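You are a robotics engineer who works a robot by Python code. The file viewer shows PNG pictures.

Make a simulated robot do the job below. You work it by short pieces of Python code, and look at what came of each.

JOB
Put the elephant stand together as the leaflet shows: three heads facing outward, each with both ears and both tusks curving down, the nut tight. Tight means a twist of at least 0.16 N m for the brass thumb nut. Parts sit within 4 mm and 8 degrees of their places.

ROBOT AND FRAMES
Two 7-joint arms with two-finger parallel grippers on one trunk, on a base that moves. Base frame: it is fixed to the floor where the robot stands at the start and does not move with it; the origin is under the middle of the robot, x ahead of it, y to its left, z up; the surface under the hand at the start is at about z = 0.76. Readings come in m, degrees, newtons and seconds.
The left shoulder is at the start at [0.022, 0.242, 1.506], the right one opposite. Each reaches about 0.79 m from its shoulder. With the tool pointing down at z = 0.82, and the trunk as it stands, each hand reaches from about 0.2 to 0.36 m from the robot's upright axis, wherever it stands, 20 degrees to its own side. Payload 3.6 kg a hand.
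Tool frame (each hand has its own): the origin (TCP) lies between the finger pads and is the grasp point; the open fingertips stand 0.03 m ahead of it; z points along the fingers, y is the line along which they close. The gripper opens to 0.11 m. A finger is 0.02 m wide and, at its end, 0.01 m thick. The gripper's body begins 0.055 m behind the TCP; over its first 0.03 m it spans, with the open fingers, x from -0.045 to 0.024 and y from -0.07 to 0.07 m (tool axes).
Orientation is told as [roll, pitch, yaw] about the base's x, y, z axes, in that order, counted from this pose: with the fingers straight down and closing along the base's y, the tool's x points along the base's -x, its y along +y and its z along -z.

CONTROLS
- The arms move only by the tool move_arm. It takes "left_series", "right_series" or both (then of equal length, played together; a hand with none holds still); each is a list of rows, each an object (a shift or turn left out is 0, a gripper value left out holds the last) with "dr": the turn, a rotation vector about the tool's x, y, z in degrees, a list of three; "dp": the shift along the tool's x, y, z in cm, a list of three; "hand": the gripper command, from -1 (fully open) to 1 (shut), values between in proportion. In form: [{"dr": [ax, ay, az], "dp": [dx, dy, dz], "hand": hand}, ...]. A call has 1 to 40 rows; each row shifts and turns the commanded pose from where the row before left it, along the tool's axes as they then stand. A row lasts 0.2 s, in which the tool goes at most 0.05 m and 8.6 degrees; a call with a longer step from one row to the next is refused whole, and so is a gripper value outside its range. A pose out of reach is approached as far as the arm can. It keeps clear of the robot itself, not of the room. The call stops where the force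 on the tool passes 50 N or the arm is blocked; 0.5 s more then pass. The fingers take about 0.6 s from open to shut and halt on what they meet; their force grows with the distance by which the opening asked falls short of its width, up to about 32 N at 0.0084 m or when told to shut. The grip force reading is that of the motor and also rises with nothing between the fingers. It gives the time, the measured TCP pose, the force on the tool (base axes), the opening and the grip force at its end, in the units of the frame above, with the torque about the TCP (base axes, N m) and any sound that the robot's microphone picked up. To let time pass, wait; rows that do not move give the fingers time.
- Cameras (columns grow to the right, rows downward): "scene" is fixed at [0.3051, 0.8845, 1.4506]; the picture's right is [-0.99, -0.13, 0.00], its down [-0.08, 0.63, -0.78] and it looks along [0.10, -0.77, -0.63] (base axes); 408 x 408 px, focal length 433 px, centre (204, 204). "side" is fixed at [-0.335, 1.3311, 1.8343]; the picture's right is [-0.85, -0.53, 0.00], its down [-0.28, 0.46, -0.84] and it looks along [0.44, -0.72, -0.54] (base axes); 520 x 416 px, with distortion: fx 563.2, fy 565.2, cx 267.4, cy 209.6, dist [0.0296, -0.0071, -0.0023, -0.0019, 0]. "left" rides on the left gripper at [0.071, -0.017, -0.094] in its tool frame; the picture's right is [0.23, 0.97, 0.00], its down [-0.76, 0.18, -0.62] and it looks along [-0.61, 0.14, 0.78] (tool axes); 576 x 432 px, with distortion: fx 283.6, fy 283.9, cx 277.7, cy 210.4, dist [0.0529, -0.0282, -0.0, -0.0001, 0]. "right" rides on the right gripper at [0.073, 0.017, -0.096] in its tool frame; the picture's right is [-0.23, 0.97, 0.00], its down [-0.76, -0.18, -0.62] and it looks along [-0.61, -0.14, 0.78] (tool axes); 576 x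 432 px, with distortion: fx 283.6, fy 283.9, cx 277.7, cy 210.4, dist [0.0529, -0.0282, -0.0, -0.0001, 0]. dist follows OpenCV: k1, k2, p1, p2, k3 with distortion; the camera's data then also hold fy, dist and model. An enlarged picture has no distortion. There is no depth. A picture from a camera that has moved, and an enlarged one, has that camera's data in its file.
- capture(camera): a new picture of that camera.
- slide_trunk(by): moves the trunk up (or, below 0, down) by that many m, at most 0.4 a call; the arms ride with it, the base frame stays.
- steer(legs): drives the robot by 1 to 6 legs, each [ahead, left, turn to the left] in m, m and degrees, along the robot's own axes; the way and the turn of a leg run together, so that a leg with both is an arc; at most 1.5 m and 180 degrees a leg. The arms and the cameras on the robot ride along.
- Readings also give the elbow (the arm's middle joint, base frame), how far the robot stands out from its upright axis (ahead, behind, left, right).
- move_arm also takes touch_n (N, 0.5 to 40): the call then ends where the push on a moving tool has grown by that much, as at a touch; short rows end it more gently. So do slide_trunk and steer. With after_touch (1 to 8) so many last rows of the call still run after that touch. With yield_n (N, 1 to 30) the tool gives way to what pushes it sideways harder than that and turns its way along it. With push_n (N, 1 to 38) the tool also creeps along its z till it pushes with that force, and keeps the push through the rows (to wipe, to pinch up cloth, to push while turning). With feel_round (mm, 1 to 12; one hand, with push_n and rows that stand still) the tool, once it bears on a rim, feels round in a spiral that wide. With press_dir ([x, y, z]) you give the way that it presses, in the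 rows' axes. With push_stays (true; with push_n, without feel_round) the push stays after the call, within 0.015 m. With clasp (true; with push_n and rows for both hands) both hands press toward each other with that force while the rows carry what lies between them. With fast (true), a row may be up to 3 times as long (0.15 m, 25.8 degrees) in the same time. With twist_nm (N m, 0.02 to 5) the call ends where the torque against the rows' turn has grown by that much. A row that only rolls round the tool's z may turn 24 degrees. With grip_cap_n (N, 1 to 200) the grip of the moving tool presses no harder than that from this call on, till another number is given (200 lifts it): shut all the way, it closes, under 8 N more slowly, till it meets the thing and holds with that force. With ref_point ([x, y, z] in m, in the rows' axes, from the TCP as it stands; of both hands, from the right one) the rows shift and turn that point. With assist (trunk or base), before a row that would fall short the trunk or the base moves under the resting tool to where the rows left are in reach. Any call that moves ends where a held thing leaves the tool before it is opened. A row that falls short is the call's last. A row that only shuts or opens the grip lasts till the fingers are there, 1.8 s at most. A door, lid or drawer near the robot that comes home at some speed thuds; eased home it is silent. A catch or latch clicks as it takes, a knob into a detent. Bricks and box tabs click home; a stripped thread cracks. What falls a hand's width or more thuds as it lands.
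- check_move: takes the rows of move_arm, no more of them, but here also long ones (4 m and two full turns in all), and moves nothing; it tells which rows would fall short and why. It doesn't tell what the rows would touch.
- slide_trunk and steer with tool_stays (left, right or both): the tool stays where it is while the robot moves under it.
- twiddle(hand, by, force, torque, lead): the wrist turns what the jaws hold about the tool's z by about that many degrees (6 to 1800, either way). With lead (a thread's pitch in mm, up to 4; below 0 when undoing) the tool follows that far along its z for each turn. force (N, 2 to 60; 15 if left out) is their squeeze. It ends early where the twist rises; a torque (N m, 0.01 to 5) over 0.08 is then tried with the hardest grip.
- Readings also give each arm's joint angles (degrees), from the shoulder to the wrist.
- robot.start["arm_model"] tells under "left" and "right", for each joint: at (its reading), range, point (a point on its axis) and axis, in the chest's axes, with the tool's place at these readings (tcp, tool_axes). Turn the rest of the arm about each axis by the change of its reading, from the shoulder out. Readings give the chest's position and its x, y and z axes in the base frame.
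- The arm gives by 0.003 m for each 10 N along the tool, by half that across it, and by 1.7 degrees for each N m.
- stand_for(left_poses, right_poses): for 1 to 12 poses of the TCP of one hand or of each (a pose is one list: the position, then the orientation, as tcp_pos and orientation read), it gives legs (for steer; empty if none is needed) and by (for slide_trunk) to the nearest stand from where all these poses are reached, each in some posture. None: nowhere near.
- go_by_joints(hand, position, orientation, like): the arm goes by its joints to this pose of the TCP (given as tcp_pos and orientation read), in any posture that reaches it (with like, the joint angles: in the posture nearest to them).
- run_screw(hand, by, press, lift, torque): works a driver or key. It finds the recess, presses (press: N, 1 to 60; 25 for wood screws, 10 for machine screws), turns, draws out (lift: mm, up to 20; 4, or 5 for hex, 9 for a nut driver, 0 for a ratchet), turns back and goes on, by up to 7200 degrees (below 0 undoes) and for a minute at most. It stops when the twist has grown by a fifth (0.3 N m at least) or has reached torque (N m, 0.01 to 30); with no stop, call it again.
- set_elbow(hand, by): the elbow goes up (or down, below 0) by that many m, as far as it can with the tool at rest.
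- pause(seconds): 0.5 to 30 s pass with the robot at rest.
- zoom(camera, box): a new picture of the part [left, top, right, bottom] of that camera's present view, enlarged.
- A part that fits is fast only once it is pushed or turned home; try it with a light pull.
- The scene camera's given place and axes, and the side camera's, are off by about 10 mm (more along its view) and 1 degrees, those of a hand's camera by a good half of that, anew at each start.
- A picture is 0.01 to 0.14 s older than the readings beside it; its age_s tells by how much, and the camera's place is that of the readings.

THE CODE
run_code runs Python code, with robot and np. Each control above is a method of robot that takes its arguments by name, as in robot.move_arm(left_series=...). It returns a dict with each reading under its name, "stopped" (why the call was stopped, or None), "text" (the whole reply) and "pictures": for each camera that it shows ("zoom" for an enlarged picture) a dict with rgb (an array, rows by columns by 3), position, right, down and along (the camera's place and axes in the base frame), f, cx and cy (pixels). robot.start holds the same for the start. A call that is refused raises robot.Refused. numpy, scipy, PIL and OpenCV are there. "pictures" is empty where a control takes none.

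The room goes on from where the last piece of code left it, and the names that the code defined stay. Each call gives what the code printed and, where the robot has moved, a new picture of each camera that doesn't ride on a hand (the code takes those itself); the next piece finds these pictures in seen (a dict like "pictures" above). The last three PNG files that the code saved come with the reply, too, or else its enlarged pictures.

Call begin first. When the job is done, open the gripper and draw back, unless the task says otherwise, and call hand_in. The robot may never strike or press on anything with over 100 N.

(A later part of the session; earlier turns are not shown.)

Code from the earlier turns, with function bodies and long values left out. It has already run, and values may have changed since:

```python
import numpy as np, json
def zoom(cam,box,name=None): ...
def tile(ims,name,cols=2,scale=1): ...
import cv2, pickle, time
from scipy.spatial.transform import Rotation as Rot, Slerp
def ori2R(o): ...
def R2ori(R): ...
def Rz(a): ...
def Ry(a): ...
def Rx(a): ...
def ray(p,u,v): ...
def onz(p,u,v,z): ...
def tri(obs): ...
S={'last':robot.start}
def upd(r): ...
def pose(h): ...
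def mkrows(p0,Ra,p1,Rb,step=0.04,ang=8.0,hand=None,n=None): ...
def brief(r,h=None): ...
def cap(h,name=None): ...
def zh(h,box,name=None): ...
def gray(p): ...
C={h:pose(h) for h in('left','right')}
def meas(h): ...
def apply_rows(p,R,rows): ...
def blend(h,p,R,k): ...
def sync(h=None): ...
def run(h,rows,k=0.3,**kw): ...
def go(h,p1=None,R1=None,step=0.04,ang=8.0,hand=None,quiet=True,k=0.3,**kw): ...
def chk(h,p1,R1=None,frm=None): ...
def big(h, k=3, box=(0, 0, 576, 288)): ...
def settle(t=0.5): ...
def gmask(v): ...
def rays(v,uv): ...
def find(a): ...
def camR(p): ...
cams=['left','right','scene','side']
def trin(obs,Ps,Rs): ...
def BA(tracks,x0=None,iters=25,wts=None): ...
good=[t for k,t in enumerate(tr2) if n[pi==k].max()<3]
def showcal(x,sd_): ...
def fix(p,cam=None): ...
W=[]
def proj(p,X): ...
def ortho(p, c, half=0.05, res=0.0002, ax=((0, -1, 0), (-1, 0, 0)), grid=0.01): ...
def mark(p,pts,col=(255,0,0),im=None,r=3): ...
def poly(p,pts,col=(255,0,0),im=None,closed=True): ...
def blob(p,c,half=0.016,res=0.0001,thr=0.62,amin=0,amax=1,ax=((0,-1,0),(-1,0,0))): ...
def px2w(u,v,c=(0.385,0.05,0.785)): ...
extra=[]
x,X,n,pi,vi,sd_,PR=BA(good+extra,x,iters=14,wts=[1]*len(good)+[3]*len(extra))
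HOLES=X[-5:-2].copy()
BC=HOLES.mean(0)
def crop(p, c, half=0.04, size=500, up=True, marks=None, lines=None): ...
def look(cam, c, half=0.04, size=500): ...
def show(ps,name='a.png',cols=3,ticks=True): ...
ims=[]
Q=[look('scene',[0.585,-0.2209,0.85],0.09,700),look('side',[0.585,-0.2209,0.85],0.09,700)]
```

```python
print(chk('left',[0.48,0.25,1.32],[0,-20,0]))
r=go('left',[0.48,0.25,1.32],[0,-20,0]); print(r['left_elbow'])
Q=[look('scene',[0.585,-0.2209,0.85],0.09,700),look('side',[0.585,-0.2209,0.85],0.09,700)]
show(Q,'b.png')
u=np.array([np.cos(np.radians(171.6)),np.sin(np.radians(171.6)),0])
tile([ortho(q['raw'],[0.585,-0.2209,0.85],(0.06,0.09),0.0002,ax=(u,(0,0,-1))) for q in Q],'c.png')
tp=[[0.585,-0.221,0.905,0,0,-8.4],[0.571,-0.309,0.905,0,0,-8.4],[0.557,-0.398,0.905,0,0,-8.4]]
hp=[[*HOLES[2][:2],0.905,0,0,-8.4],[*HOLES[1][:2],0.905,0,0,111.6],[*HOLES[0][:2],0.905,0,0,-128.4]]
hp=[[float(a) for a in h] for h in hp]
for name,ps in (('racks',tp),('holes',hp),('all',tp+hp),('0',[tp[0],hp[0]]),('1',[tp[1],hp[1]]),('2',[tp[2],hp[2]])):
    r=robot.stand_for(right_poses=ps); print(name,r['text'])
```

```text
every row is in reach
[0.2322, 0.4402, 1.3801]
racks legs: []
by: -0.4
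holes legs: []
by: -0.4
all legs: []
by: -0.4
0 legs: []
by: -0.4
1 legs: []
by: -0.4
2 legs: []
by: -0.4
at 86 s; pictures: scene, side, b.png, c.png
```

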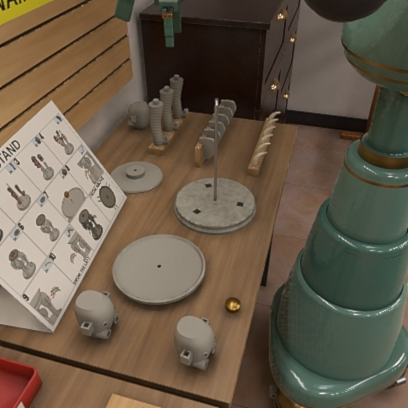

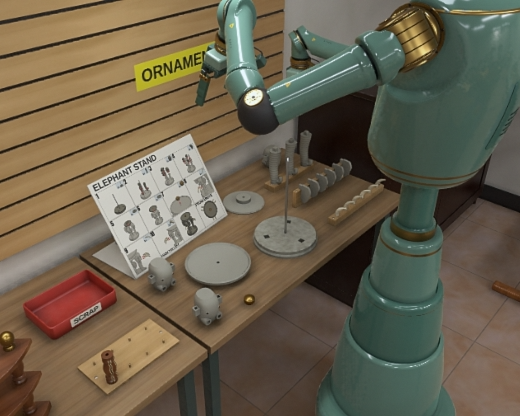

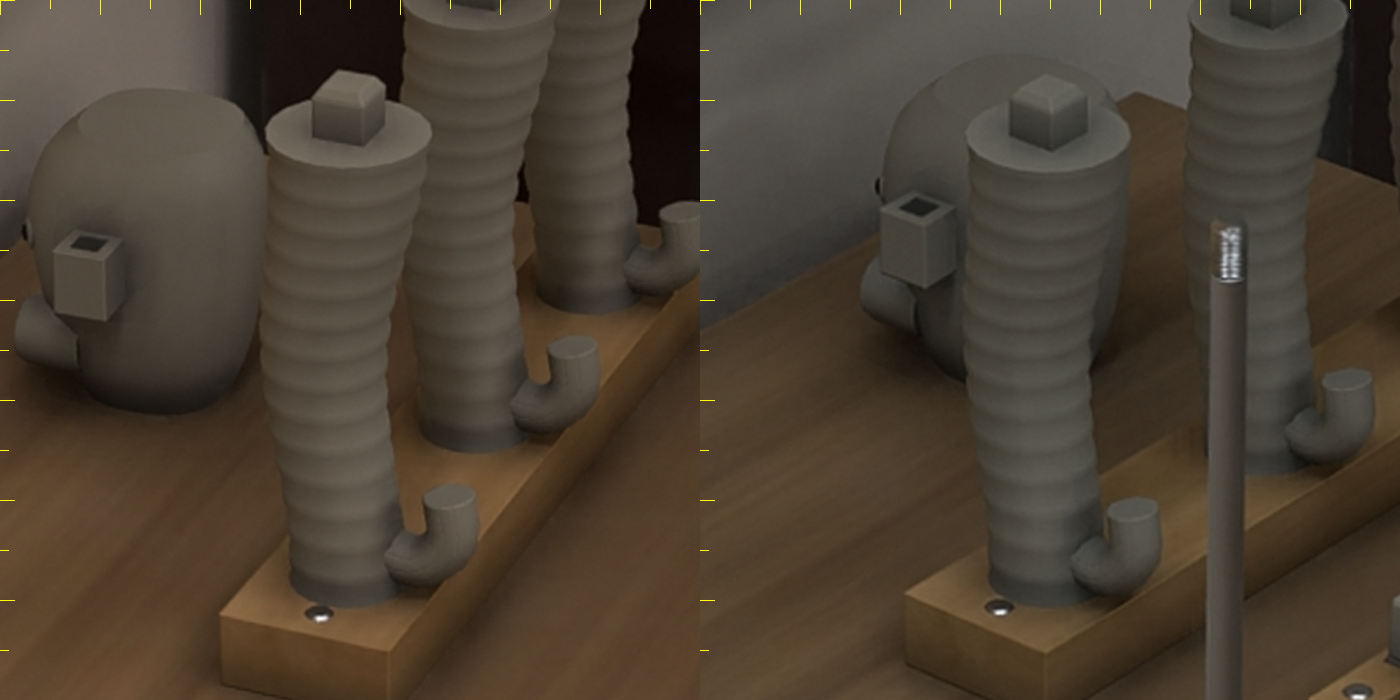

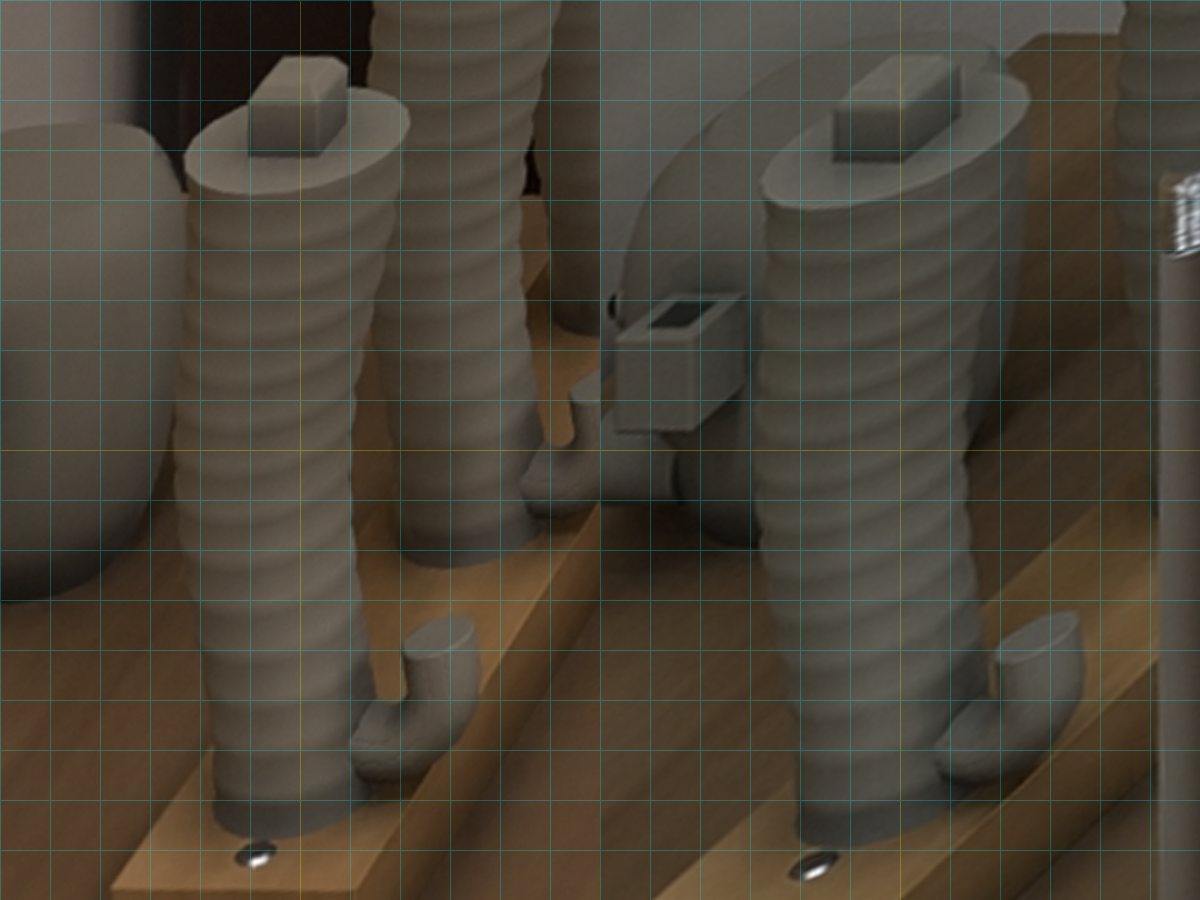

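```python
sc=fix(dict(robot.start['pictures']['scene']),'scene'); sd=fix(dict(robot.start['pictures']['side']),'side')
print('edge',onz(W[30],1192,263,0.76),onz(W[30],940,1320,0.76),onz(W[30],1100,640,0.76))
print(tri([(W[13],543,241),(W[24],2*0+965,332)]))
Q=[crop(W[i],[0.3887,0.0373,1.04],0.025,400) for i in (13,14,23,24,25)]+[look('scene',[0.3887,0.0373,1.04],0.025,400)]
show(Q,'a.png')
Q2=[crop(W[30],[0.57,0.42,0.80],0.06,500),crop(W[31],[0.57,0.42,0.80],0.06,500),crop(W[7],[0.57,0.42,0.80],0.06,500),crop(W[30],[0.39,0.45,0.80],0.06,500),crop(W[31],[0.39,0.45,0.80],0.06,500),crop(W[14],[0.39,0.45,0.80],0.06,500)]
show(Q2,'b.png')
Q3=[look('scene',[0.455,-0.17,0.80],0.06,600),look('side',[0.455,-0.17,0.80],0.06,600),crop(W[13],[0.455,-0.17,0.80],0.06,600),look('scene',[0.285,-0.14,0.80],0.05,600),look('side',[0.285,-0.14,0.80],0.05,600),crop(W[14],[0.285,-0.14,0.80],0.05,600)]
show(Q3,'c.png')
```

```text
edge [ 0.15748222 -0.42507348  0.76      ] [0.30602835 0.51706133 0.76      ] [0.236601 0.068656 0.76    ]
(array([0.38846439, 0.03729316, 1.05643939]), array([0.00023659, 0.00023659]))
at 86 s; pictures: a.png, b.png, c.png
```

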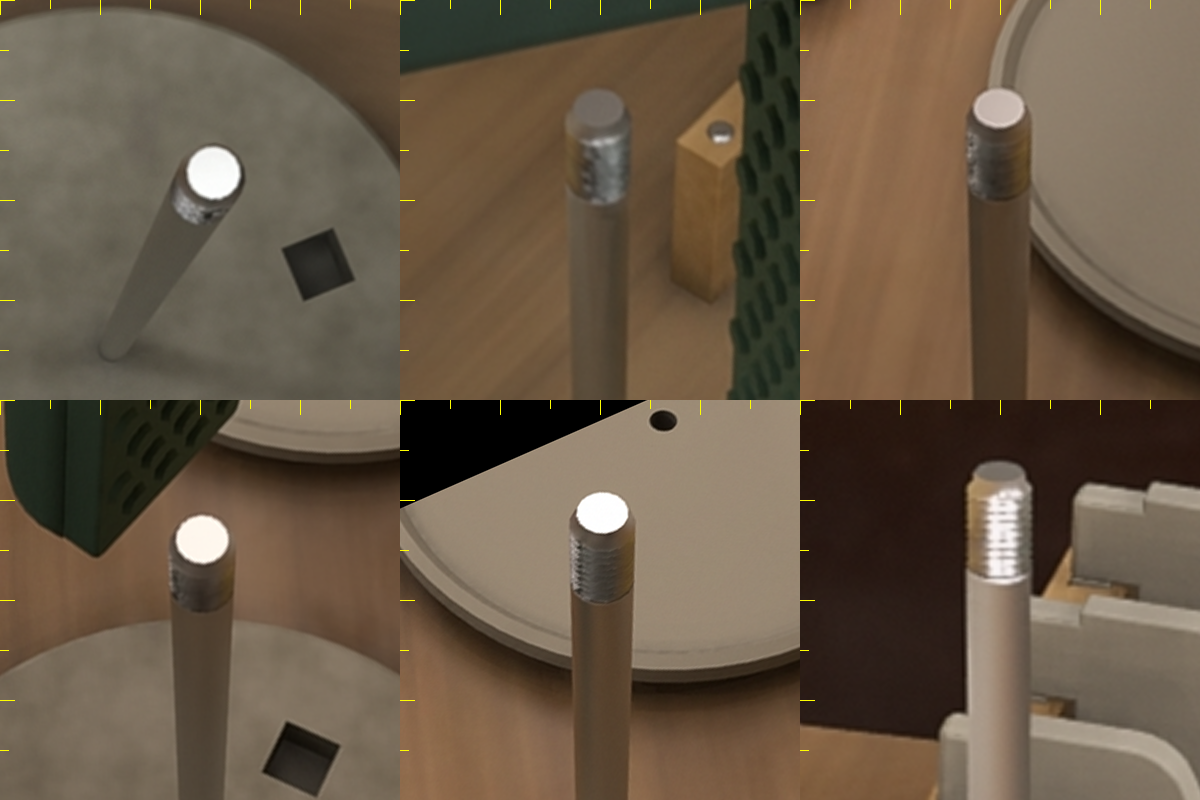

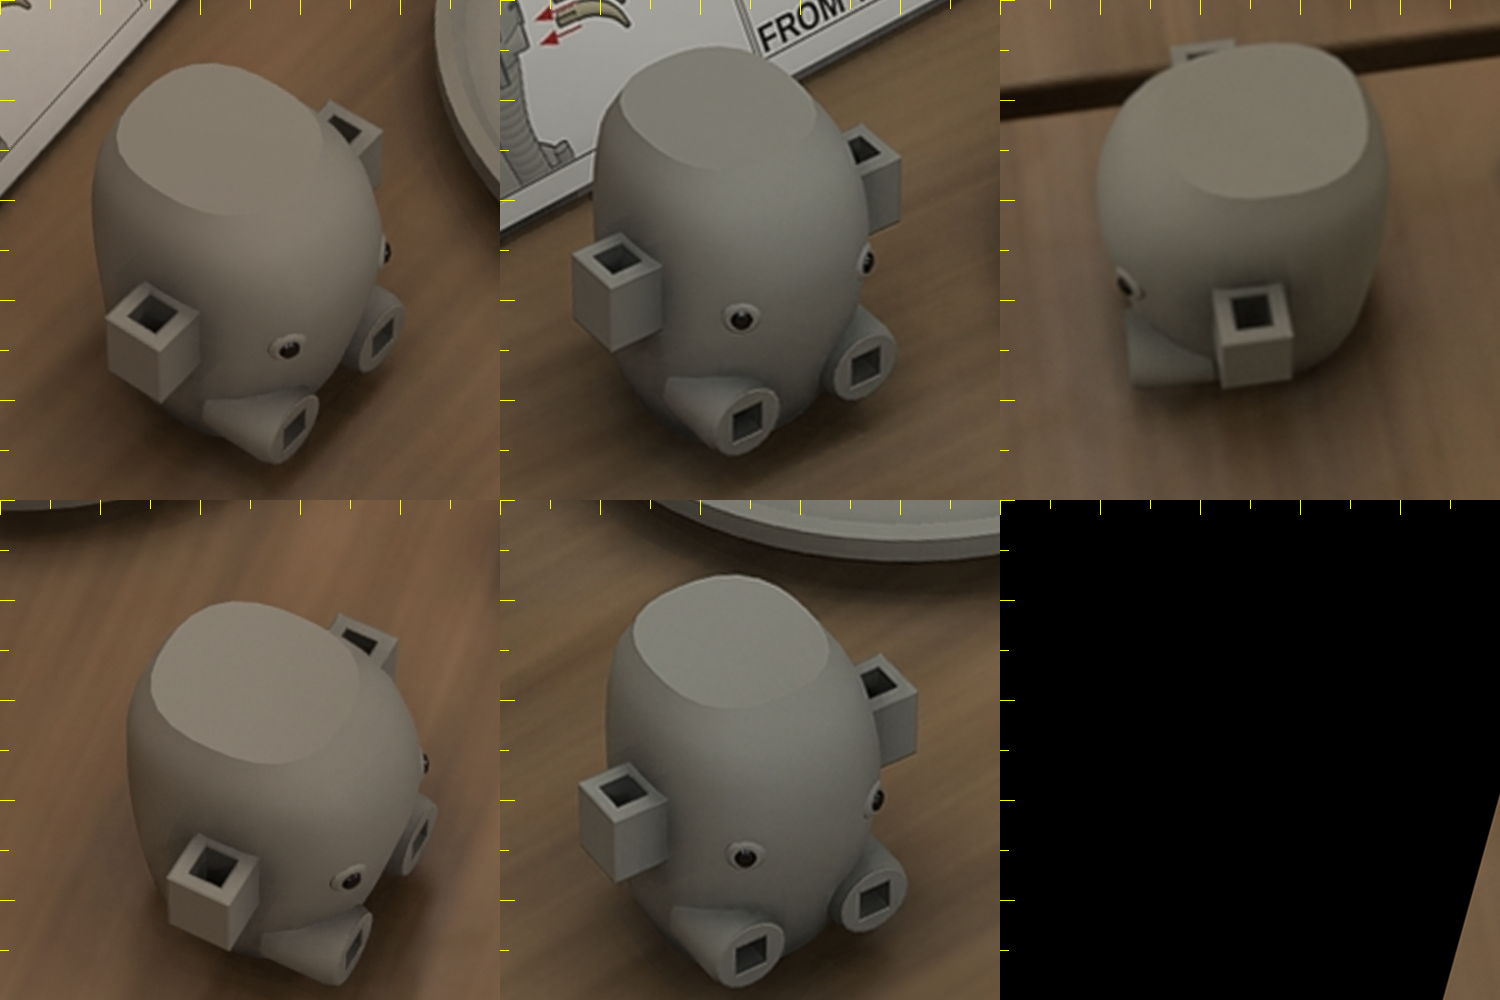

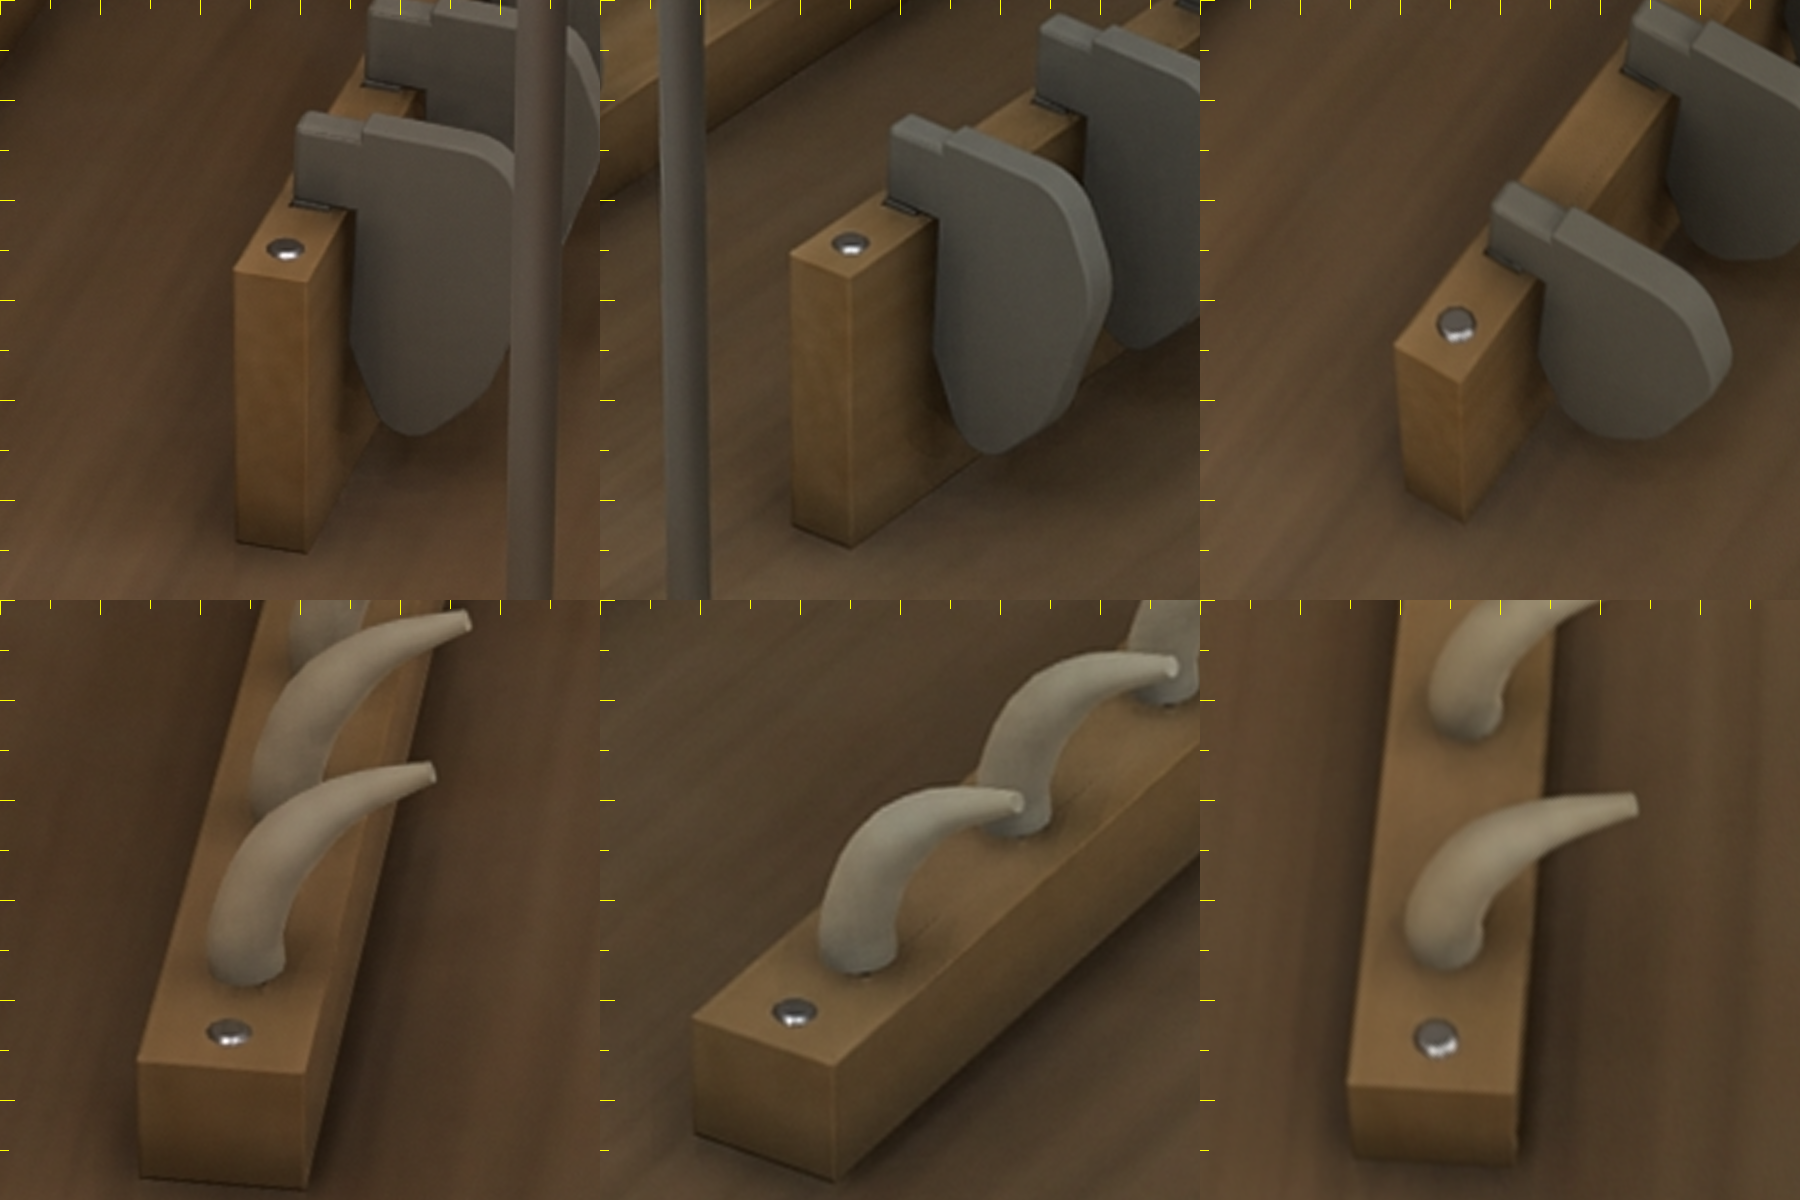

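```python
AM=robot.start['arm_model']
def fk(h,q):
    m=AM[h]; Rw=np.eye(3); tw=np.zeros(3); pts=[];axs=[]
    for a0,p,a,qq in zip(m['at'],m['point'],m['axis'],q):
        p=np.array(p);a=np.array(a)/np.linalg.norm(a)
        pts.append(Rw@p+tw); axs.append(Rw@a)
        Rj=Rot.from_rotvec(a*np.radians(qq-a0)).as_matrix()
        tw=Rw@(p-Rj@p)+tw; Rw=Rw@Rj
    return Rw@np.array(m['tcp'])+tw, Rw@np.array(m['tool_axes']).T, np.array(pts),np.array(axs)
def chest(r=None):
    r=r or S['last']; return np.array(r['chest position']),np.array(r['chest axes']).T
def armpts(h,r=None):
    r=r or S['last']; c,Rc=chest(r); p,R,pts,_=fk(h,r[h+'_joint angles']); return c+Rc@p,Rc@R,c+pts@Rc.T
for h in('left','right'):
    p,R,pts=armpts(h); print(h,(p-meas(h)[0]).round(4),R2ori(R).round(1),pts.round(3),S['last'][h+'_elbow'])
def ik(h,p,R,q0,c,Rc=np.eye(3),it=60):
    q=np.array(q0,float); lo,hi=np.array(AM[h]['range']).T; p=Rc.T@(np.array(p)-c); R=Rc.T@R
    for _ in range(it):
        pp,RR,pts,axs=fk(h,q); e=np.r_[p-pp,0.2*Rot.from_matrix(R@RR.T).as_rotvec()]
        if np.linalg.norm(e)<2e-4: break
        J=np.r_[np.cross(axs,pp-pts).T,0.2*axs.T]
        fr=np.ones(7)
        for _2 in range(3):
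            Jf=J*fr; dq=np.degrees(Jf.T@np.linalg.solve(Jf@Jf.T+1e-4*np.eye(6),e))
            blk=((q<=lo+0.01)&(dq<0))|((q>=hi-0.01)&(dq>0))
            if not blk.any(): break
            fr[blk]=0
        dq*=min(1,15/max(np.abs(dq).max(),1e-9)); q=np.clip(q+dq,lo,hi)
    return q,np.linalg.norm(e),c+pts@Rc.T
def sols(h,p,R,c,Rc=np.eye(3),n=25,seed=0):
    rng=np.random.default_rng(seed); lo,hi=np.array(AM[h]['range']).T; out=[]
    for k in range(n):
        q,e,pts=ik(h,p,R,lo+(hi-lo)*(0.15+0.7*rng.random(7)),c,Rc)
        if e<5e-4: out.append((q,pts))
    return out
for dz in (-0.15,-0.25,-0.35):
    c=np.array([0.003,0,1.506+dz]); print('dz',dz)
    for t in tp+hp:
        s=sols('right',t[:3],ori2R(t[3:]),c,n=12)
        s=[a for a in s if a[0][5]>0]
        print(np.round(t,2),len(s), [ (a[0].round(0).tolist(),a[1][3].round(2).tolist()) for a in sorted(s,key=lambda a:-a[1][3][2])[:1]])
```

```text
left [-0.0006 -0.0011  0.0002] [ -0.  -20.3   0.3] [[0.021 0.174 1.505]
 [0.021 0.242 1.505]
 [0.077 0.305 1.464]
 [0.231 0.438 1.379]
 [0.306 0.386 1.411]
 [0.414 0.248 1.498]
 [0.433 0.248 1.446]] [0.2322, 0.4402, 1.3801]
right [-0.0001 -0.0007  0.0005] [-0.1  0.1  0.3] [[ 0.021 -0.174  1.505]
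 [ 0.021 -0.242  1.505]
 [ 0.085 -0.246  1.436]
 [ 0.253 -0.259  1.295]
 [ 0.347 -0.27   1.274]
 [ 0.54  -0.298  1.291]
 [ 0.54  -0.298  1.236]] [0.2539, -0.258, 1.2945]
dz -0.15
[ 0.58 -0.22  0.9   0.    0.   -8.4 ] 0 []
[ 0.57 -0.31  0.9   0.    0.   -8.4 ] 0 []
[ 0.56 -0.4   0.9   0.    0.   -8.4 ] 0 []
[ 0.33  0.05  0.9   0.    0.   -8.4 ] 3 [([59.0, 2.0, -103.0, 81.0, -146.0, 88.0, -110.0], [0.29, -0.22, 1.19])]
[ 4.100e-01 -2.000e-02  9.000e-01  0.000e+00  0.000e+00  1.116e+02] 3 [([52.0, 9.0, -84.0, 73.0, -154.0, 94.0, 105.0], [0.27, -0.26, 1.17])]
[ 4.300e-01  9.000e-02  9.000e-01  0.000e+00  0.000e+00 -1.284e+02] 3 [([74.0, -22.0, -137.0, 40.0, -83.0, 62.0, -8.0], [0.29, -0.11, 1.26])]
dz -0.25
[ 0.58 -0.22  0.9   0.    0.   -8.4 ] 2 [([81.0, 15.0, -111.0, 39.0, -100.0, 81.0, -172.0], [0.32, -0.3, 1.2])]
[ 0.57 -0.31  0.9   0.    0.   -8.4 ] 1 [([59.0, 24.0, -49.0, 46.0, -162.0, 107.0, 167.0], [0.29, -0.35, 1.12])]
[ 0.56 -0.4   0.9   0.    0.   -8.4 ] 1 [([58.0, 31.0, -43.0, 43.0, -163.0, 106.0, 156.0], [0.27, -0.38, 1.13])]
[ 0.33  0.05  0.9   0.    0.   -8.4 ] 4 [([110.0, -20.0, -143.0, 95.0, -72.0, 37.0, -91.0], [0.3, -0.12, 1.33])]
[ 4.100e-01 -2.000e-02  9.000e-01  0.000e+00  0.000e+00  1.116e+02] 2 [([57.0, 13.0, -76.0, 87.0, -160.0, 115.0, 100.0], [0.29, -0.28, 1.09])]
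[ 4.300e-01  9.000e-02  9.000e-01  0.000e+00  0.000e+00 -1.284e+02] 3 [([86.0, -12.0, -120.0, 61.0, -100.0, 74.0, -1.0], [0.32, -0.15, 1.22])]
dz -0.35
[ 0.58 -0.22  0.9   0.    0.   -8.4 ] 3 [([99.0, 17.0, -129.0, 51.0, -82.0, 81.0, -170.0], [0.33, -0.31, 1.19])]
[ 0.57 -0.31  0.9   0.    0.   -8.4 ] 0 []
[ 0.56 -0.4   0.9   0.    0.   -8.4 ] 0 []
[ 0.33  0.05  0.9   0.    0.   -8.4 ] 2 [([88.0, 5.0, -99.0, 102.0, -123.0, 97.0, -103.0], [0.34, -0.24, 1.14])]
[ 4.100e-01 -2.000e-02  9.000e-01  0.000e+00  0.000e+00  1.116e+02] 1 [([65.0, 13.0, -69.0, 94.0, -163.0, 133.0, 93.0], [0.31, -0.28, 1.03])]
[ 4.300e-01  9.000e-02  9.000e-01  0.000e+00  0.000e+00 -1.284e+02] 4 [([116.0, -23.0, -144.0, 70.0, -46.0, 59.0, -11.0], [0.28, -0.1, 1.26])]
at 86 s; pictures: none, as the robot has not moved
```

```python
def rotm(a,t):
    K=np.array([[0,-a[2],a[1]],[a[2],0,-a[0]],[-a[1],a[0],0]]); return np.eye(3)+np.sin(t)*K+(1-np.cos(t))*K@K
AMn={h:dict(at=np.array(AM[h]['at']),pt=np.array(AM[h]['point']),ax=np.array([np.array(a)/np.linalg.norm(a) for a in AM[h]['axis']]),tcp=np.array(AM[h]['tcp']),R=np.array(AM[h]['tool_axes']).T,rg=np.array(AM[h]['range'])) for h in AM}
def fk(h,q):
    m=AMn[h]; Rw=np.eye(3); tw=np.zeros(3); pts=np.zeros((7,3));axs=np.zeros((7,3)); d=np.radians(np.array(q)-m['at'])
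    for i in range(7):
        p=m['pt'][i];a=m['ax'][i]; pts[i]=Rw@p+tw; axs[i]=Rw@a; Rj=rotm(a,d[i]); tw=Rw@(p-Rj@p)+tw; Rw=Rw@Rj
    return Rw@m['tcp']+tw,Rw@m['R'],pts,axs
def swivel(h,pts):
    s,e,w=pts[1],pts[3],pts[5]; a=(w-s)/np.linalg.norm(w-s); dn=np.array([0,0,-1.]); dn=dn-a*(dn@a); dn/=np.linalg.norm(dn)
    o=np.cross(a,dn)*(1 if h=='left' else -1); return np.degrees(np.arctan2((e-s)@o,(e-s)@dn))
def iks(h,p,R,phi,br,stand):
    # stand=(x,y,heading,chest z); br=sign of joint 6
    Rc=Rz(stand[2]); c=np.array([stand[0],stand[1],stand[3]])+Rc@[0.003,0,0]
    pl=Rc.T@(np.array(p)-c); Rl=Rc.T@R; wl=pl-0.19*Rl[:,2]
    q=np.array([40,20,-30,70,0,90*br,0.]); 
    for _ in range(60):
        pp,RR,pts,axs=fk(h,q); e=np.r_[wl-pts[5],np.radians(phi-swivel(h,pts))*0.15]
        if np.linalg.norm(e)<1e-4: break
        J=np.zeros((4,4))
        for k in range(4):
            dp=np.cross(axs[k],pts-pts[k]); dp[:k+1]=0
            J[:3,k]=dp[5]; J[3,k]=np.radians(swivel(h,pts+1e-5*dp)-swivel(h,pts))/1e-5*0.15
        dq=np.degrees(J.T@np.linalg.solve(J@J.T+2e-5*np.eye(4),e)); q[:4]+=dq*min(1,20/np.abs(dq).max()); q[3]=np.clip(q[3],2,144)
    if np.linalg.norm(e)>1e-3: return None
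    best=None
    for j5 in (0,120,-120):
        q[4:]=[j5,90*br,0]
        for _ in range(40):
            pp,RR,pts,axs=fk(h,q); e=Rot.from_matrix(Rl@RR.T).as_rotvec()
            if np.linalg.norm(e)<1e-3: break
            J=axs[4:].T; dq=np.degrees(J.T@np.linalg.solve(J@J.T+1e-4*np.eye(3),e)); q[4:]+=dq*min(1,25/np.abs(dq).max()); q[5]=br*np.clip(q[5]*br,2,179)
        if np.linalg.norm(e)<3e-3:
            q[4:]=(q[4:]+180)%360-180; return q.copy(),c+pts@Rc.T
    return None
def table(h,poses,stand,phis=(25,50,75),brs=(1,-1)):
    print('stand',stand)
    for t in poses:
        for br in brs:
            s=''
            for phi in phis:
                o=iks(h,t[:3],ori2R(t[3:]),phi,br,stand)
                if o is None: s+=' | none'; continue
                q=o[0]; mg=np.minimum(q-AMn[h]['rg'][:,0],AMn[h]['rg'][:,1]-q).min()
                s+=' | %s ez%.2f%s'%(q.round(0).astype(int).tolist(),o[1][3][2],' X' if mg<3 else '')
            print(np.round(t,2).tolist(),br,s)
print(swivel('right',armpts('right')[2]),swivel('left',armpts('left')[2]))
table('right',[tp[0],tp[2]]+hp,(0,0.03,25,1.33))
table('right',[tp[0],tp[2]]+hp,(0.06,0.1,0,1.30))
```

```text
-4.416096997876827 57.76374558559738
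stand (0, 0.03, 25, 1.33)
[0.58, -0.22, 0.9, 0.0, 0.0, -8.4] 1  | [21, 27, 8, 72, 161, 121, 157] ez1.08 X | [22, 41, -13, 72, -172, 109, 176] ez1.12 X | [31, 54, -41, 72, -146, 92, -167] ez1.17
[0.58, -0.22, 0.9, 0.0, 0.0, -8.4] -1  | [21, 27, 8, 72, 64, -121, 60] ez1.08 | [22, 41, -13, 72, 78, -109, 66] ez1.12 | [31, 54, -41, 72, 90, -92, 68] ez1.17
[0.56, -0.4, 0.9, 0.0, 0.0, -8.4] 1  | [13, 36, 30, 64, 164, 116, 136] ez1.10 X | [7, 48, 12, 64, -170, 106, 153] ez1.13 X | [7, 60, -9, 64, -144, 91, 168] ez1.18
[0.56, -0.4, 0.9, 0.0, 0.0, -8.4] -1  | [13, 36, 30, 64, 61, -116, 34] ez1.10 | [7, 48, 12, 64, 77, -106, 40] ez1.13 | [7, 60, -9, 64, 90, -91, 42] ez1.18
[0.33, 0.05, 0.9, 0.0, 0.0, -8.4] 1  | [10, 17, -40, 112, 149, 137, -153] ez1.04 | [27, 30, -62, 112, 177, 120, -123] ez1.08 X | [50, 35, -90, 112, -160, 98, -97] ez1.15
[0.33, 0.05, 0.9, 0.0, 0.0, -8.4] -1  | [10, 17, -40, 112, 72, -137, 131] ez1.04 | [27, 30, -62, 112, 78, -120, 139] ez1.08 | [50, 35, -90, 112, 81, -98, 143] ez1.15
[0.41, -0.02, 0.9, 0.0, 0.0, 111.6] 1  | [8, 19, -20, 107, 150, 136, 67] ez1.04 | [19, 35, -41, 107, 179, 119, 96] ez1.09 X | [40, 46, -71, 107, -157, 98, 121] ez1.16
[0.41, -0.02, 0.9, 0.0, 0.0, 111.6] -1  | [8, 19, -20, 107, 72, -136, -11] ez1.04 | [19, 35, -41, 107, 79, -119, -3] ez1.09 | [40, 46, -71, 107, 82, -98, 1] ez1.16
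[0.43, 0.09, 0.9, 0.0, 0.0, -128.4] 1  | [24, 10, -34, 89, 156, 129, -39] ez1.06 | [36, 22, -56, 89, -176, 114, -14] ez1.10 X | [54, 28, -83, 89, -151, 95, 6] ez1.16
[0.43, 0.09, 0.9, 0.0, 0.0, -128.4] -1  | [24, 10, -34, 89, 69, -129, -126] ez1.06 | [36, 22, -56, 89, 79, -114, -119] ez1.10 | [54, 28, -83, 89, 87, -95, -116] ez1.16
stand (0.06, 0.1, 0, 1.3)
[0.58, -0.22, 0.9, 0.0, 0.0, -8.4] 1  | [40, 18, -15, 60, 163, 119, 152] ez1.09 X | [46, 28, -39, 60, -170, 109, 168] ez1.12 X | [57, 35, -67, 60, -142, 94, -178] ez1.16 X
[0.58, -0.22, 0.9, 0.0, 0.0, -8.4] -1  | [40, 18, -15, 60, 64, -119, 53] ez1.09 | [46, 28, -39, 60, 80, -109, 58] ez1.12 | [57, 35, -67, 60, 94, -94, 59] ez1.16
[0.56, -0.4, 0.9, 0.0, 0.0, -8.4] 1  | [43, 30, -3, 45, 168, 110, 134] ez1.12 X | [45, 38, -28, 45, -166, 102, 146] ez1.14 X | [53, 45, -56, 45, -139, 91, 156] ez1.17
[0.56, -0.4, 0.9, 0.0, 0.0, -8.4] -1  | [43, 30, -3, 45, 59, -110, 25] ez1.12 | [45, 38, -28, 45, 78, -102, 30] ez1.14 | [53, 45, -56, 45, 95, -91, 30] ez1.17
[0.33, 0.05, 0.9, 0.0, 0.0, -8.4] 1  | [16, 13, -54, 116, 142, 149, -171] ez1.01 X | [35, 22, -74, 116, 176, 127, -136] ez1.06 X | [57, 24, -98, 116, -158, 103, -108] ez1.14
[0.33, 0.05, 0.9, 0.0, 0.0, -8.4] -1  | [16, 13, -54, 116, 83, -148, 130] ez1.01 | [35, 22, -74, 116, 85, -127, 134] ez1.06 | [57, 24, -98, 116, 86, -103, 136] ez1.14
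[0.41, -0.02, 0.9, 0.0, 0.0, 111.6] 1  | [18, 14, -37, 106, 145, 145, 53] ez1.01 | [33, 27, -58, 106, 179, 125, 85] ez1.07 X | [54, 33, -85, 106, -155, 102, 110] ez1.14
[0.41, -0.02, 0.9, 0.0, 0.0, 111.6] -1  | [18, 14, -37, 106, 81, -145, -12] ez1.01 | [33, 27, -58, 106, 86, -125, -8] ez1.07 | [54, 33, -85, 106, 88, -102, -7] ez1.14
[0.43, 0.09, 0.9, 0.0, 0.0, -128.4] 1  | [28, 2, -49, 91, 151, 137, -51] ez1.03 | [43, 11, -69, 91, -177, 120, -24] ez1.08 X | [60, 14, -91, 91, -150, 99, -3] ez1.15
[0.43, 0.09, 0.9, 0.0, 0.0, -128.4] -1  | [28, 2, -49, 91, 75, -137, -127] ez1.03 | [43, 11, -69, 91, 85, -120, -122] ez1.08 | [60, 14, -91, 91, 91, -99, -122] ez1.15
at 86 s; pictures: none, as the robot has not moved
```

```python
r=go('right',[0.50,-0.30,1.25],[0,0,0])
o=iks('right',[0.50,-0.30,1.25],ori2R([0,0,0]),55,-1,(0,0,0,1.506)); print(o[0].round(0))
r=upd(robot.go_by_joints(hand='right',position=[0.50,-0.30,1.25],orientation=[0,0,0],like=o[0].tolist())); sync(); print(r['text'])
```

```text
[  54.   38.  -43.   84.  110. -137.   81.]
clock: 94.8
left_tcp_pos: [0.4817, 0.2478, 1.3187]
left_orientation: [0.0, -20.3, 0.3]
left_wrist_force: [-0.3, -0.7, -0.1]
left_wrist_torque: [-0.01, 0.01, -0.01]
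left_gripper_width: 0.1099
left_grasp_force: 0.1
left_joint angles: [53.8, 42.1, -42.6, 109.8, 100.8, -130.2, 93.4]
left_elbow: [0.2313, 0.4354, 1.3763]
right_tcp_pos: [0.501, -0.2996, 1.2501]
right_orientation: [-0.2, 0.0, 0.0]
right_wrist_force: [-0.5, 0.3, 0.1]
right_wrist_torque: [-0.01, 0.02, 0.02]
right_gripper_width: 0.11
right_grasp_force: 0.0
right_joint angles: [55.9, 39.0, -46.1, 84.1, 110.2, -133.7, 80.2]
right_elbow: [0.2441, -0.4218, 1.3771]
trunk travel left (down, up): [-0.619, 0.144]
robot x, y, heading: [0.0001, 0.0019, 0.1]
stands out: [0.55, 0.271, 0.514, 0.5]
chest position: [0.0022, 0.0, 1.5044]
chest axes: [[1.0, 0.0, -0.0057], [0.0, 1.0, -0.0001], [0.0057, 0.0001, 1.0]]
at 95 s; pictures: scene, side
```

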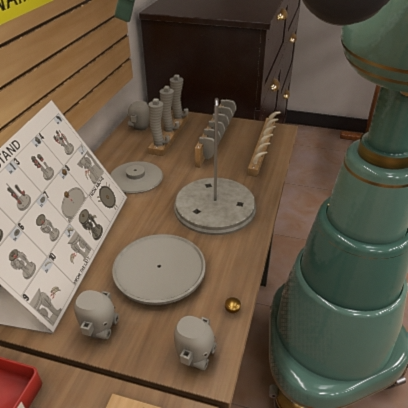

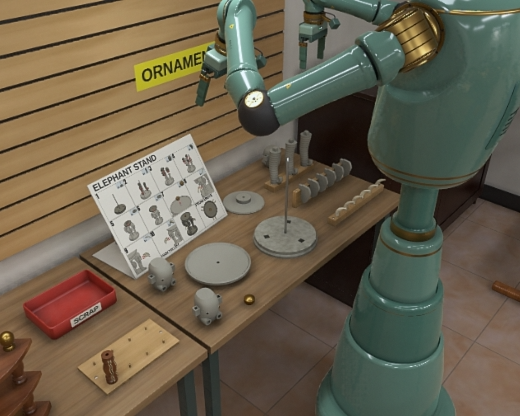

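```python
def steer(legs,**kw):
    r=upd(robot.steer(legs=legs,**kw)); sync(); print('stand',r['robot x, y, heading'],r['chest position'],r['stopped']); return r
def slide(by,**kw):
    r=upd(robot.slide_trunk(by=by,**kw)); sync(); print('chest',r['chest position'],r['trunk travel left (down, up)'],r['stopped']); return r
steer([[0,0.02,25]])
slide(-0.12); brief(S['last'])
print(S['last']['chest axes'])
print(chk('right',[0.44,-0.06,1.14],[0,0,40]))
r=go('right',[0.44,-0.06,1.14],[0,0,40]); settle(); print(r['right_joint angles'],r['right_elbow'])
def checkholes(cam,hs=None):
    for h0 in (HOLES if hs is None else hs):
        q=look(cam,h0,0.025,400); o=blob(q['raw'],h0,amin=200e-6,amax=320e-6)
        print(None if o is None else ((o[0]-h0)*1000).round(1).tolist()+[round(o[2],1)])
checkholes('right',HOLES[:2]); checkholes('scene')
cap('right','a.png');
```

```text
stand [-0.0065, 0.0192, 25.1] [-0.0026, 0.0201, 1.5046] None
chest [0.0051, 0.025, 1.3853] [-0.498, 0.265] None
left p [0.3269 0.4481 1.1998] o [-0.1, -20.3, 25.3] F [-0.3, -0.8, -0.2] T [0.01, 0.01, 0.02] w 0.1099 g 0.1 stop None
right p [ 0.5761 -0.0418  1.1311] o [-0.1, -0.2, 24.9] F [-0.1, -0.5, 0.1] T [0.0, 0.0, -0.03] w 0.11 g 0.1 stop None
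[[0.9058, 0.4228, -0.0284], [-0.423, 0.9061, 0.0], [0.0257, 0.012, 0.9996]]
every row is in reach
[68.2, 59.0, -73.2, 121.4, 115.8, -113.9, 82.8] [0.3905, -0.3411, 1.319]
[0.4, 1.5, 0.0, 38.5]
[0.2, 1.2, 0.0, 68.5]
[-0.0, -0.0, 0.0, 38.4]
[-0.0, -0.1, 0.0, 68.2]
[-0.1, 0.1, 0.0, 8.3]
at 101 s; pictures: scene, side, a.png
```

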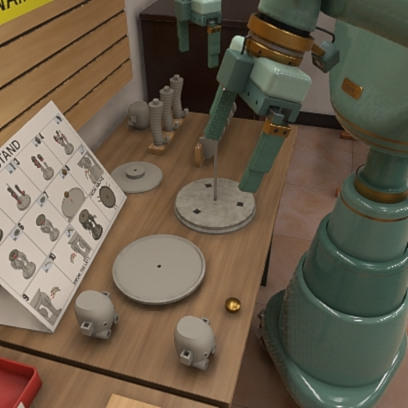

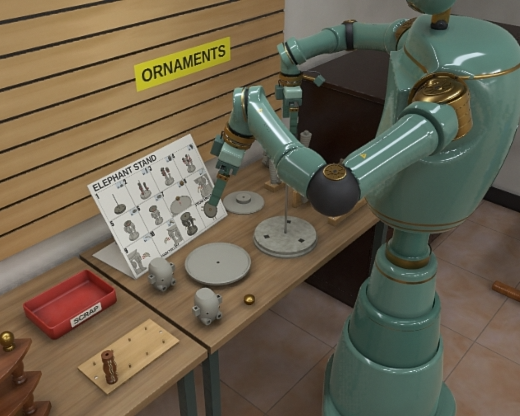

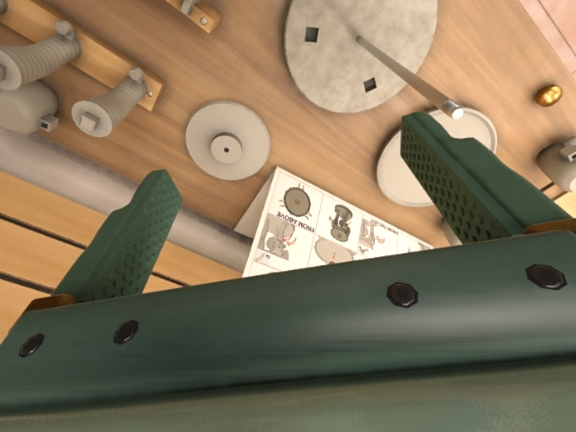

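```python
print(chk('left',[0.45,0.28,1.40],[0,-60,0]))
r=go('left',[0.45,0.28,1.40],[0,-60,0]); print(r['left_elbow'])
def gw(w): return float(np.clip(1-w/0.055,-1,1))
TR=[np.array([0.5862,-0.2213]),np.array([0.5721,-0.3100]),np.array([0.5580,-0.3987])]
print(chk('right',[*TR[0],0.915],[0,0,-9],frm=[([*TR[0],1.12],[0,0,-9])]))
r=go('right',[*TR[0],1.12],[0,0,-9],hand=gw(0.07))
r=go('right',[*TR[0],0.98],[0,0,-9]); settle(); print(r['right_joint angles'],r['right_elbow']); brief(S['last'],'right')
q=look('right',[*TR[0],0.912],0.035,500)
show([q,ortho(q['raw'],[*TR[0],0.912],0.03,0.00012),look('scene',[*TR[0],0.93],0.06)])
```

```text
every row is in reach
[0.1353, 0.48, 1.3595]
every row is in reach
[51.3, 61.5, -70.7, 75.8, 99.4, -82.5, 71.3] [0.3626, -0.3633, 1.2797]
right p [ 0.5878 -0.2199  0.9815] o [-0.2, 0.0, -8.9] F [-0.7, 0.3, 0.0] T [-0.03, 0.01, -0.01] w 0.0698 g 0.1 stop None
at 107 s; pictures: scene, side, a.png
```

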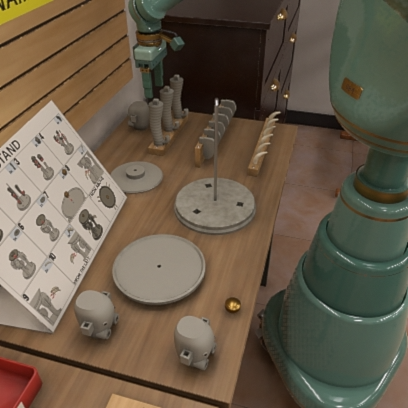

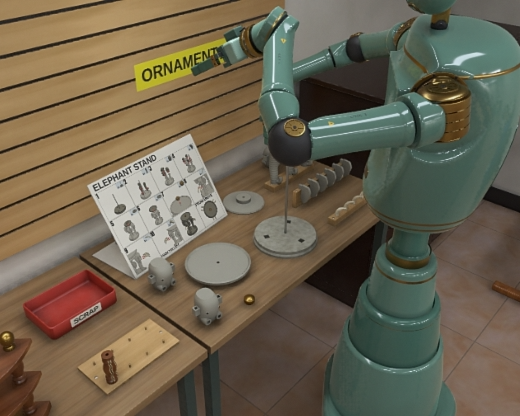

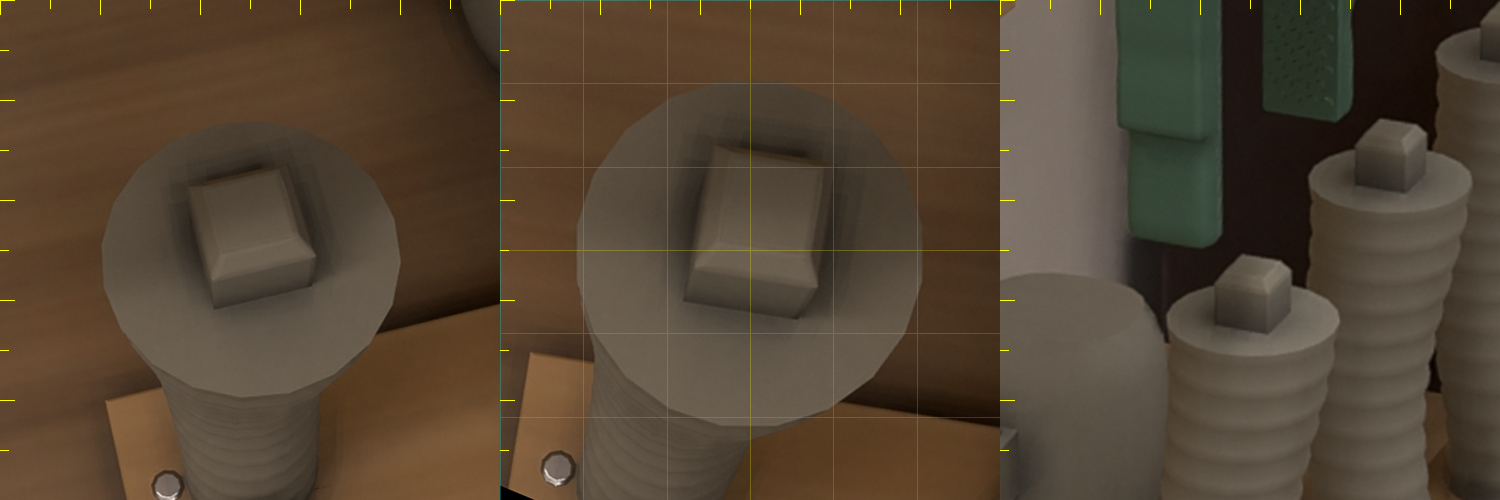

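```python
def grip(h,w=None,n=3,**kw):
    v=1.0 if w is None else gw(w)
    r=run(h,[{'hand':v}]+[{}]*n,k=0.1,**kw); return r
def force(h,t=1.0):
    r=upd(robot.pause(seconds=t)); return np.array(r[h+'_wrist_force']),np.array(r[h+'_wrist_torque'])
r=go('right',[0.5858,-0.2213,0.912],[0,0,-9],step=0.015,touch_n=5,quiet=False)
print(force('right'))
r=grip('right'); brief(r,'right'); print(force('right'))
G=dict(p=C['right'][0].copy(),R=C['right'][1].copy(),pm=meas('right'))
qa=look('right',[*TR[0],0.87],0.06,500)
r=go('right',C['right'][0]+[0,0,0.03],step=0.004,touch_n=12,quiet=False); print(force('right'))
qb=look('right',[*TR[0],0.90],0.06,500)
show([qa,qb,look('scene',[*TR[0],0.81],0.04)])
```

```text
right p [ 0.5842 -0.2208  0.911 ] o [-0.1, 0.0, -9.0] F [0.3, -0.2, -0.3] T [0.01, 0.03, 0.0] w 0.0698 g 0.1 stop None
   err mm [-1.6  0.5 -1. ] deg 0.10
(array([ 0.1, -0.2, -0.4]), array([ 0.01, -0.03,  0.03]))
right p [ 0.5847 -0.2209  0.9115] o [-0.1, 0.1, -9.0] F [-1.3, 0.1, 1.4] T [-0.01, 0.05, 0.01] w 0.0411 g 31.9 stop None
(array([-0.8,  0.1,  1.7]), array([-0.01,  0.03, -0.01]))
right p [ 0.5845 -0.219   0.939 ] o [-0.1, 0.0, -9.0] F [-0.4, 0.1, -1.1] T [-0.05, -0.02, -0.02] w 0.0411 g 31.5 stop None
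   err mm [-0.8  2.1 -2.7] deg 0.06
(array([ 0.3,  0.5, -1.5]), array([-0.01, -0.02,  0.  ]))
at 116 s; pictures: scene, side, a.png
```

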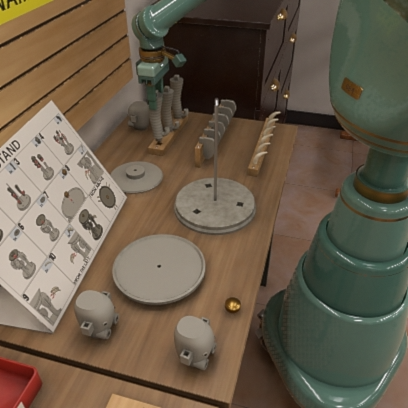

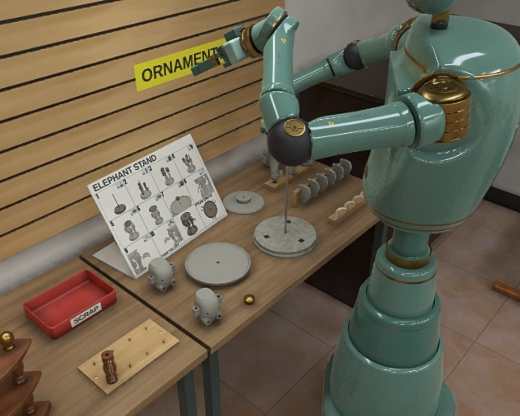

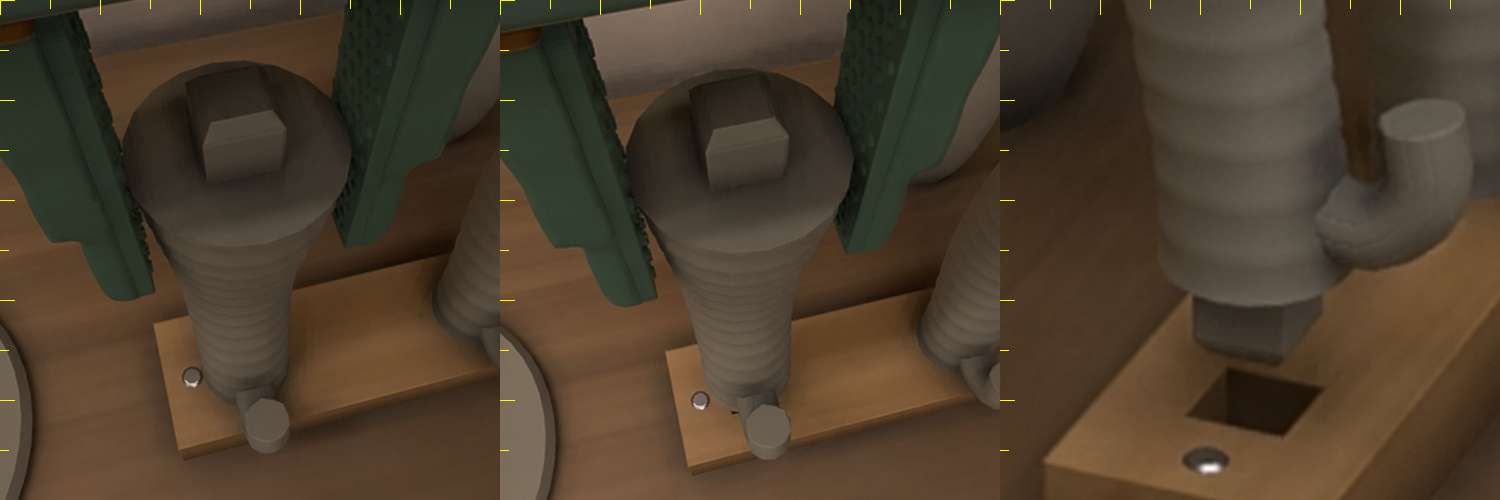

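```python
r=go('right',C['right'][0]*[1,1,0]+[0,0,1.04])
print(chk('right',[0.415,-0.03,1.0],[0,0,111.6],frm=[([0.47,-0.14,1.04],[0,0,60]),([0.43,-0.07,1.04],[0,0,111.6])]))
go('right',[0.47,-0.14,1.04],[0,0,60],step=0.03,ang=6); r=go('right',[0.43,-0.07,1.04],[0,0,111.6],step=0.03,ang=6); print(r['right_joint angles'],r['right_elbow'])
ims=[]
for cam in('scene','side'):
    q=look(cam,[0.588,-0.2213,0.781],0.03); ims.append(ortho(q['raw'],[0.588,-0.2213,0.782],0.025,0.0001)); print(blob(q['raw'],[0.588,-0.2213,0.782],thr=0.7))
show(ims)
```

```text
every row is in reach
[52.7, 58.2, -73.8, 117.5, 95.6, -100.8, 2.3] [0.3682, -0.3505, 1.2741]
(array([ 0.58534684, -0.22114268,  0.782     ]), array([0.01720222, 0.01734495]), 9.372091293334961, np.float64(0.9792483135621769))
(array([ 0.58580593, -0.2211681 ,  0.782     ]), array([0.01736151, 0.01736016]), 9.334999084472656, np.float64(0.973627526952109))
at 123 s; pictures: scene, side, a.png
```

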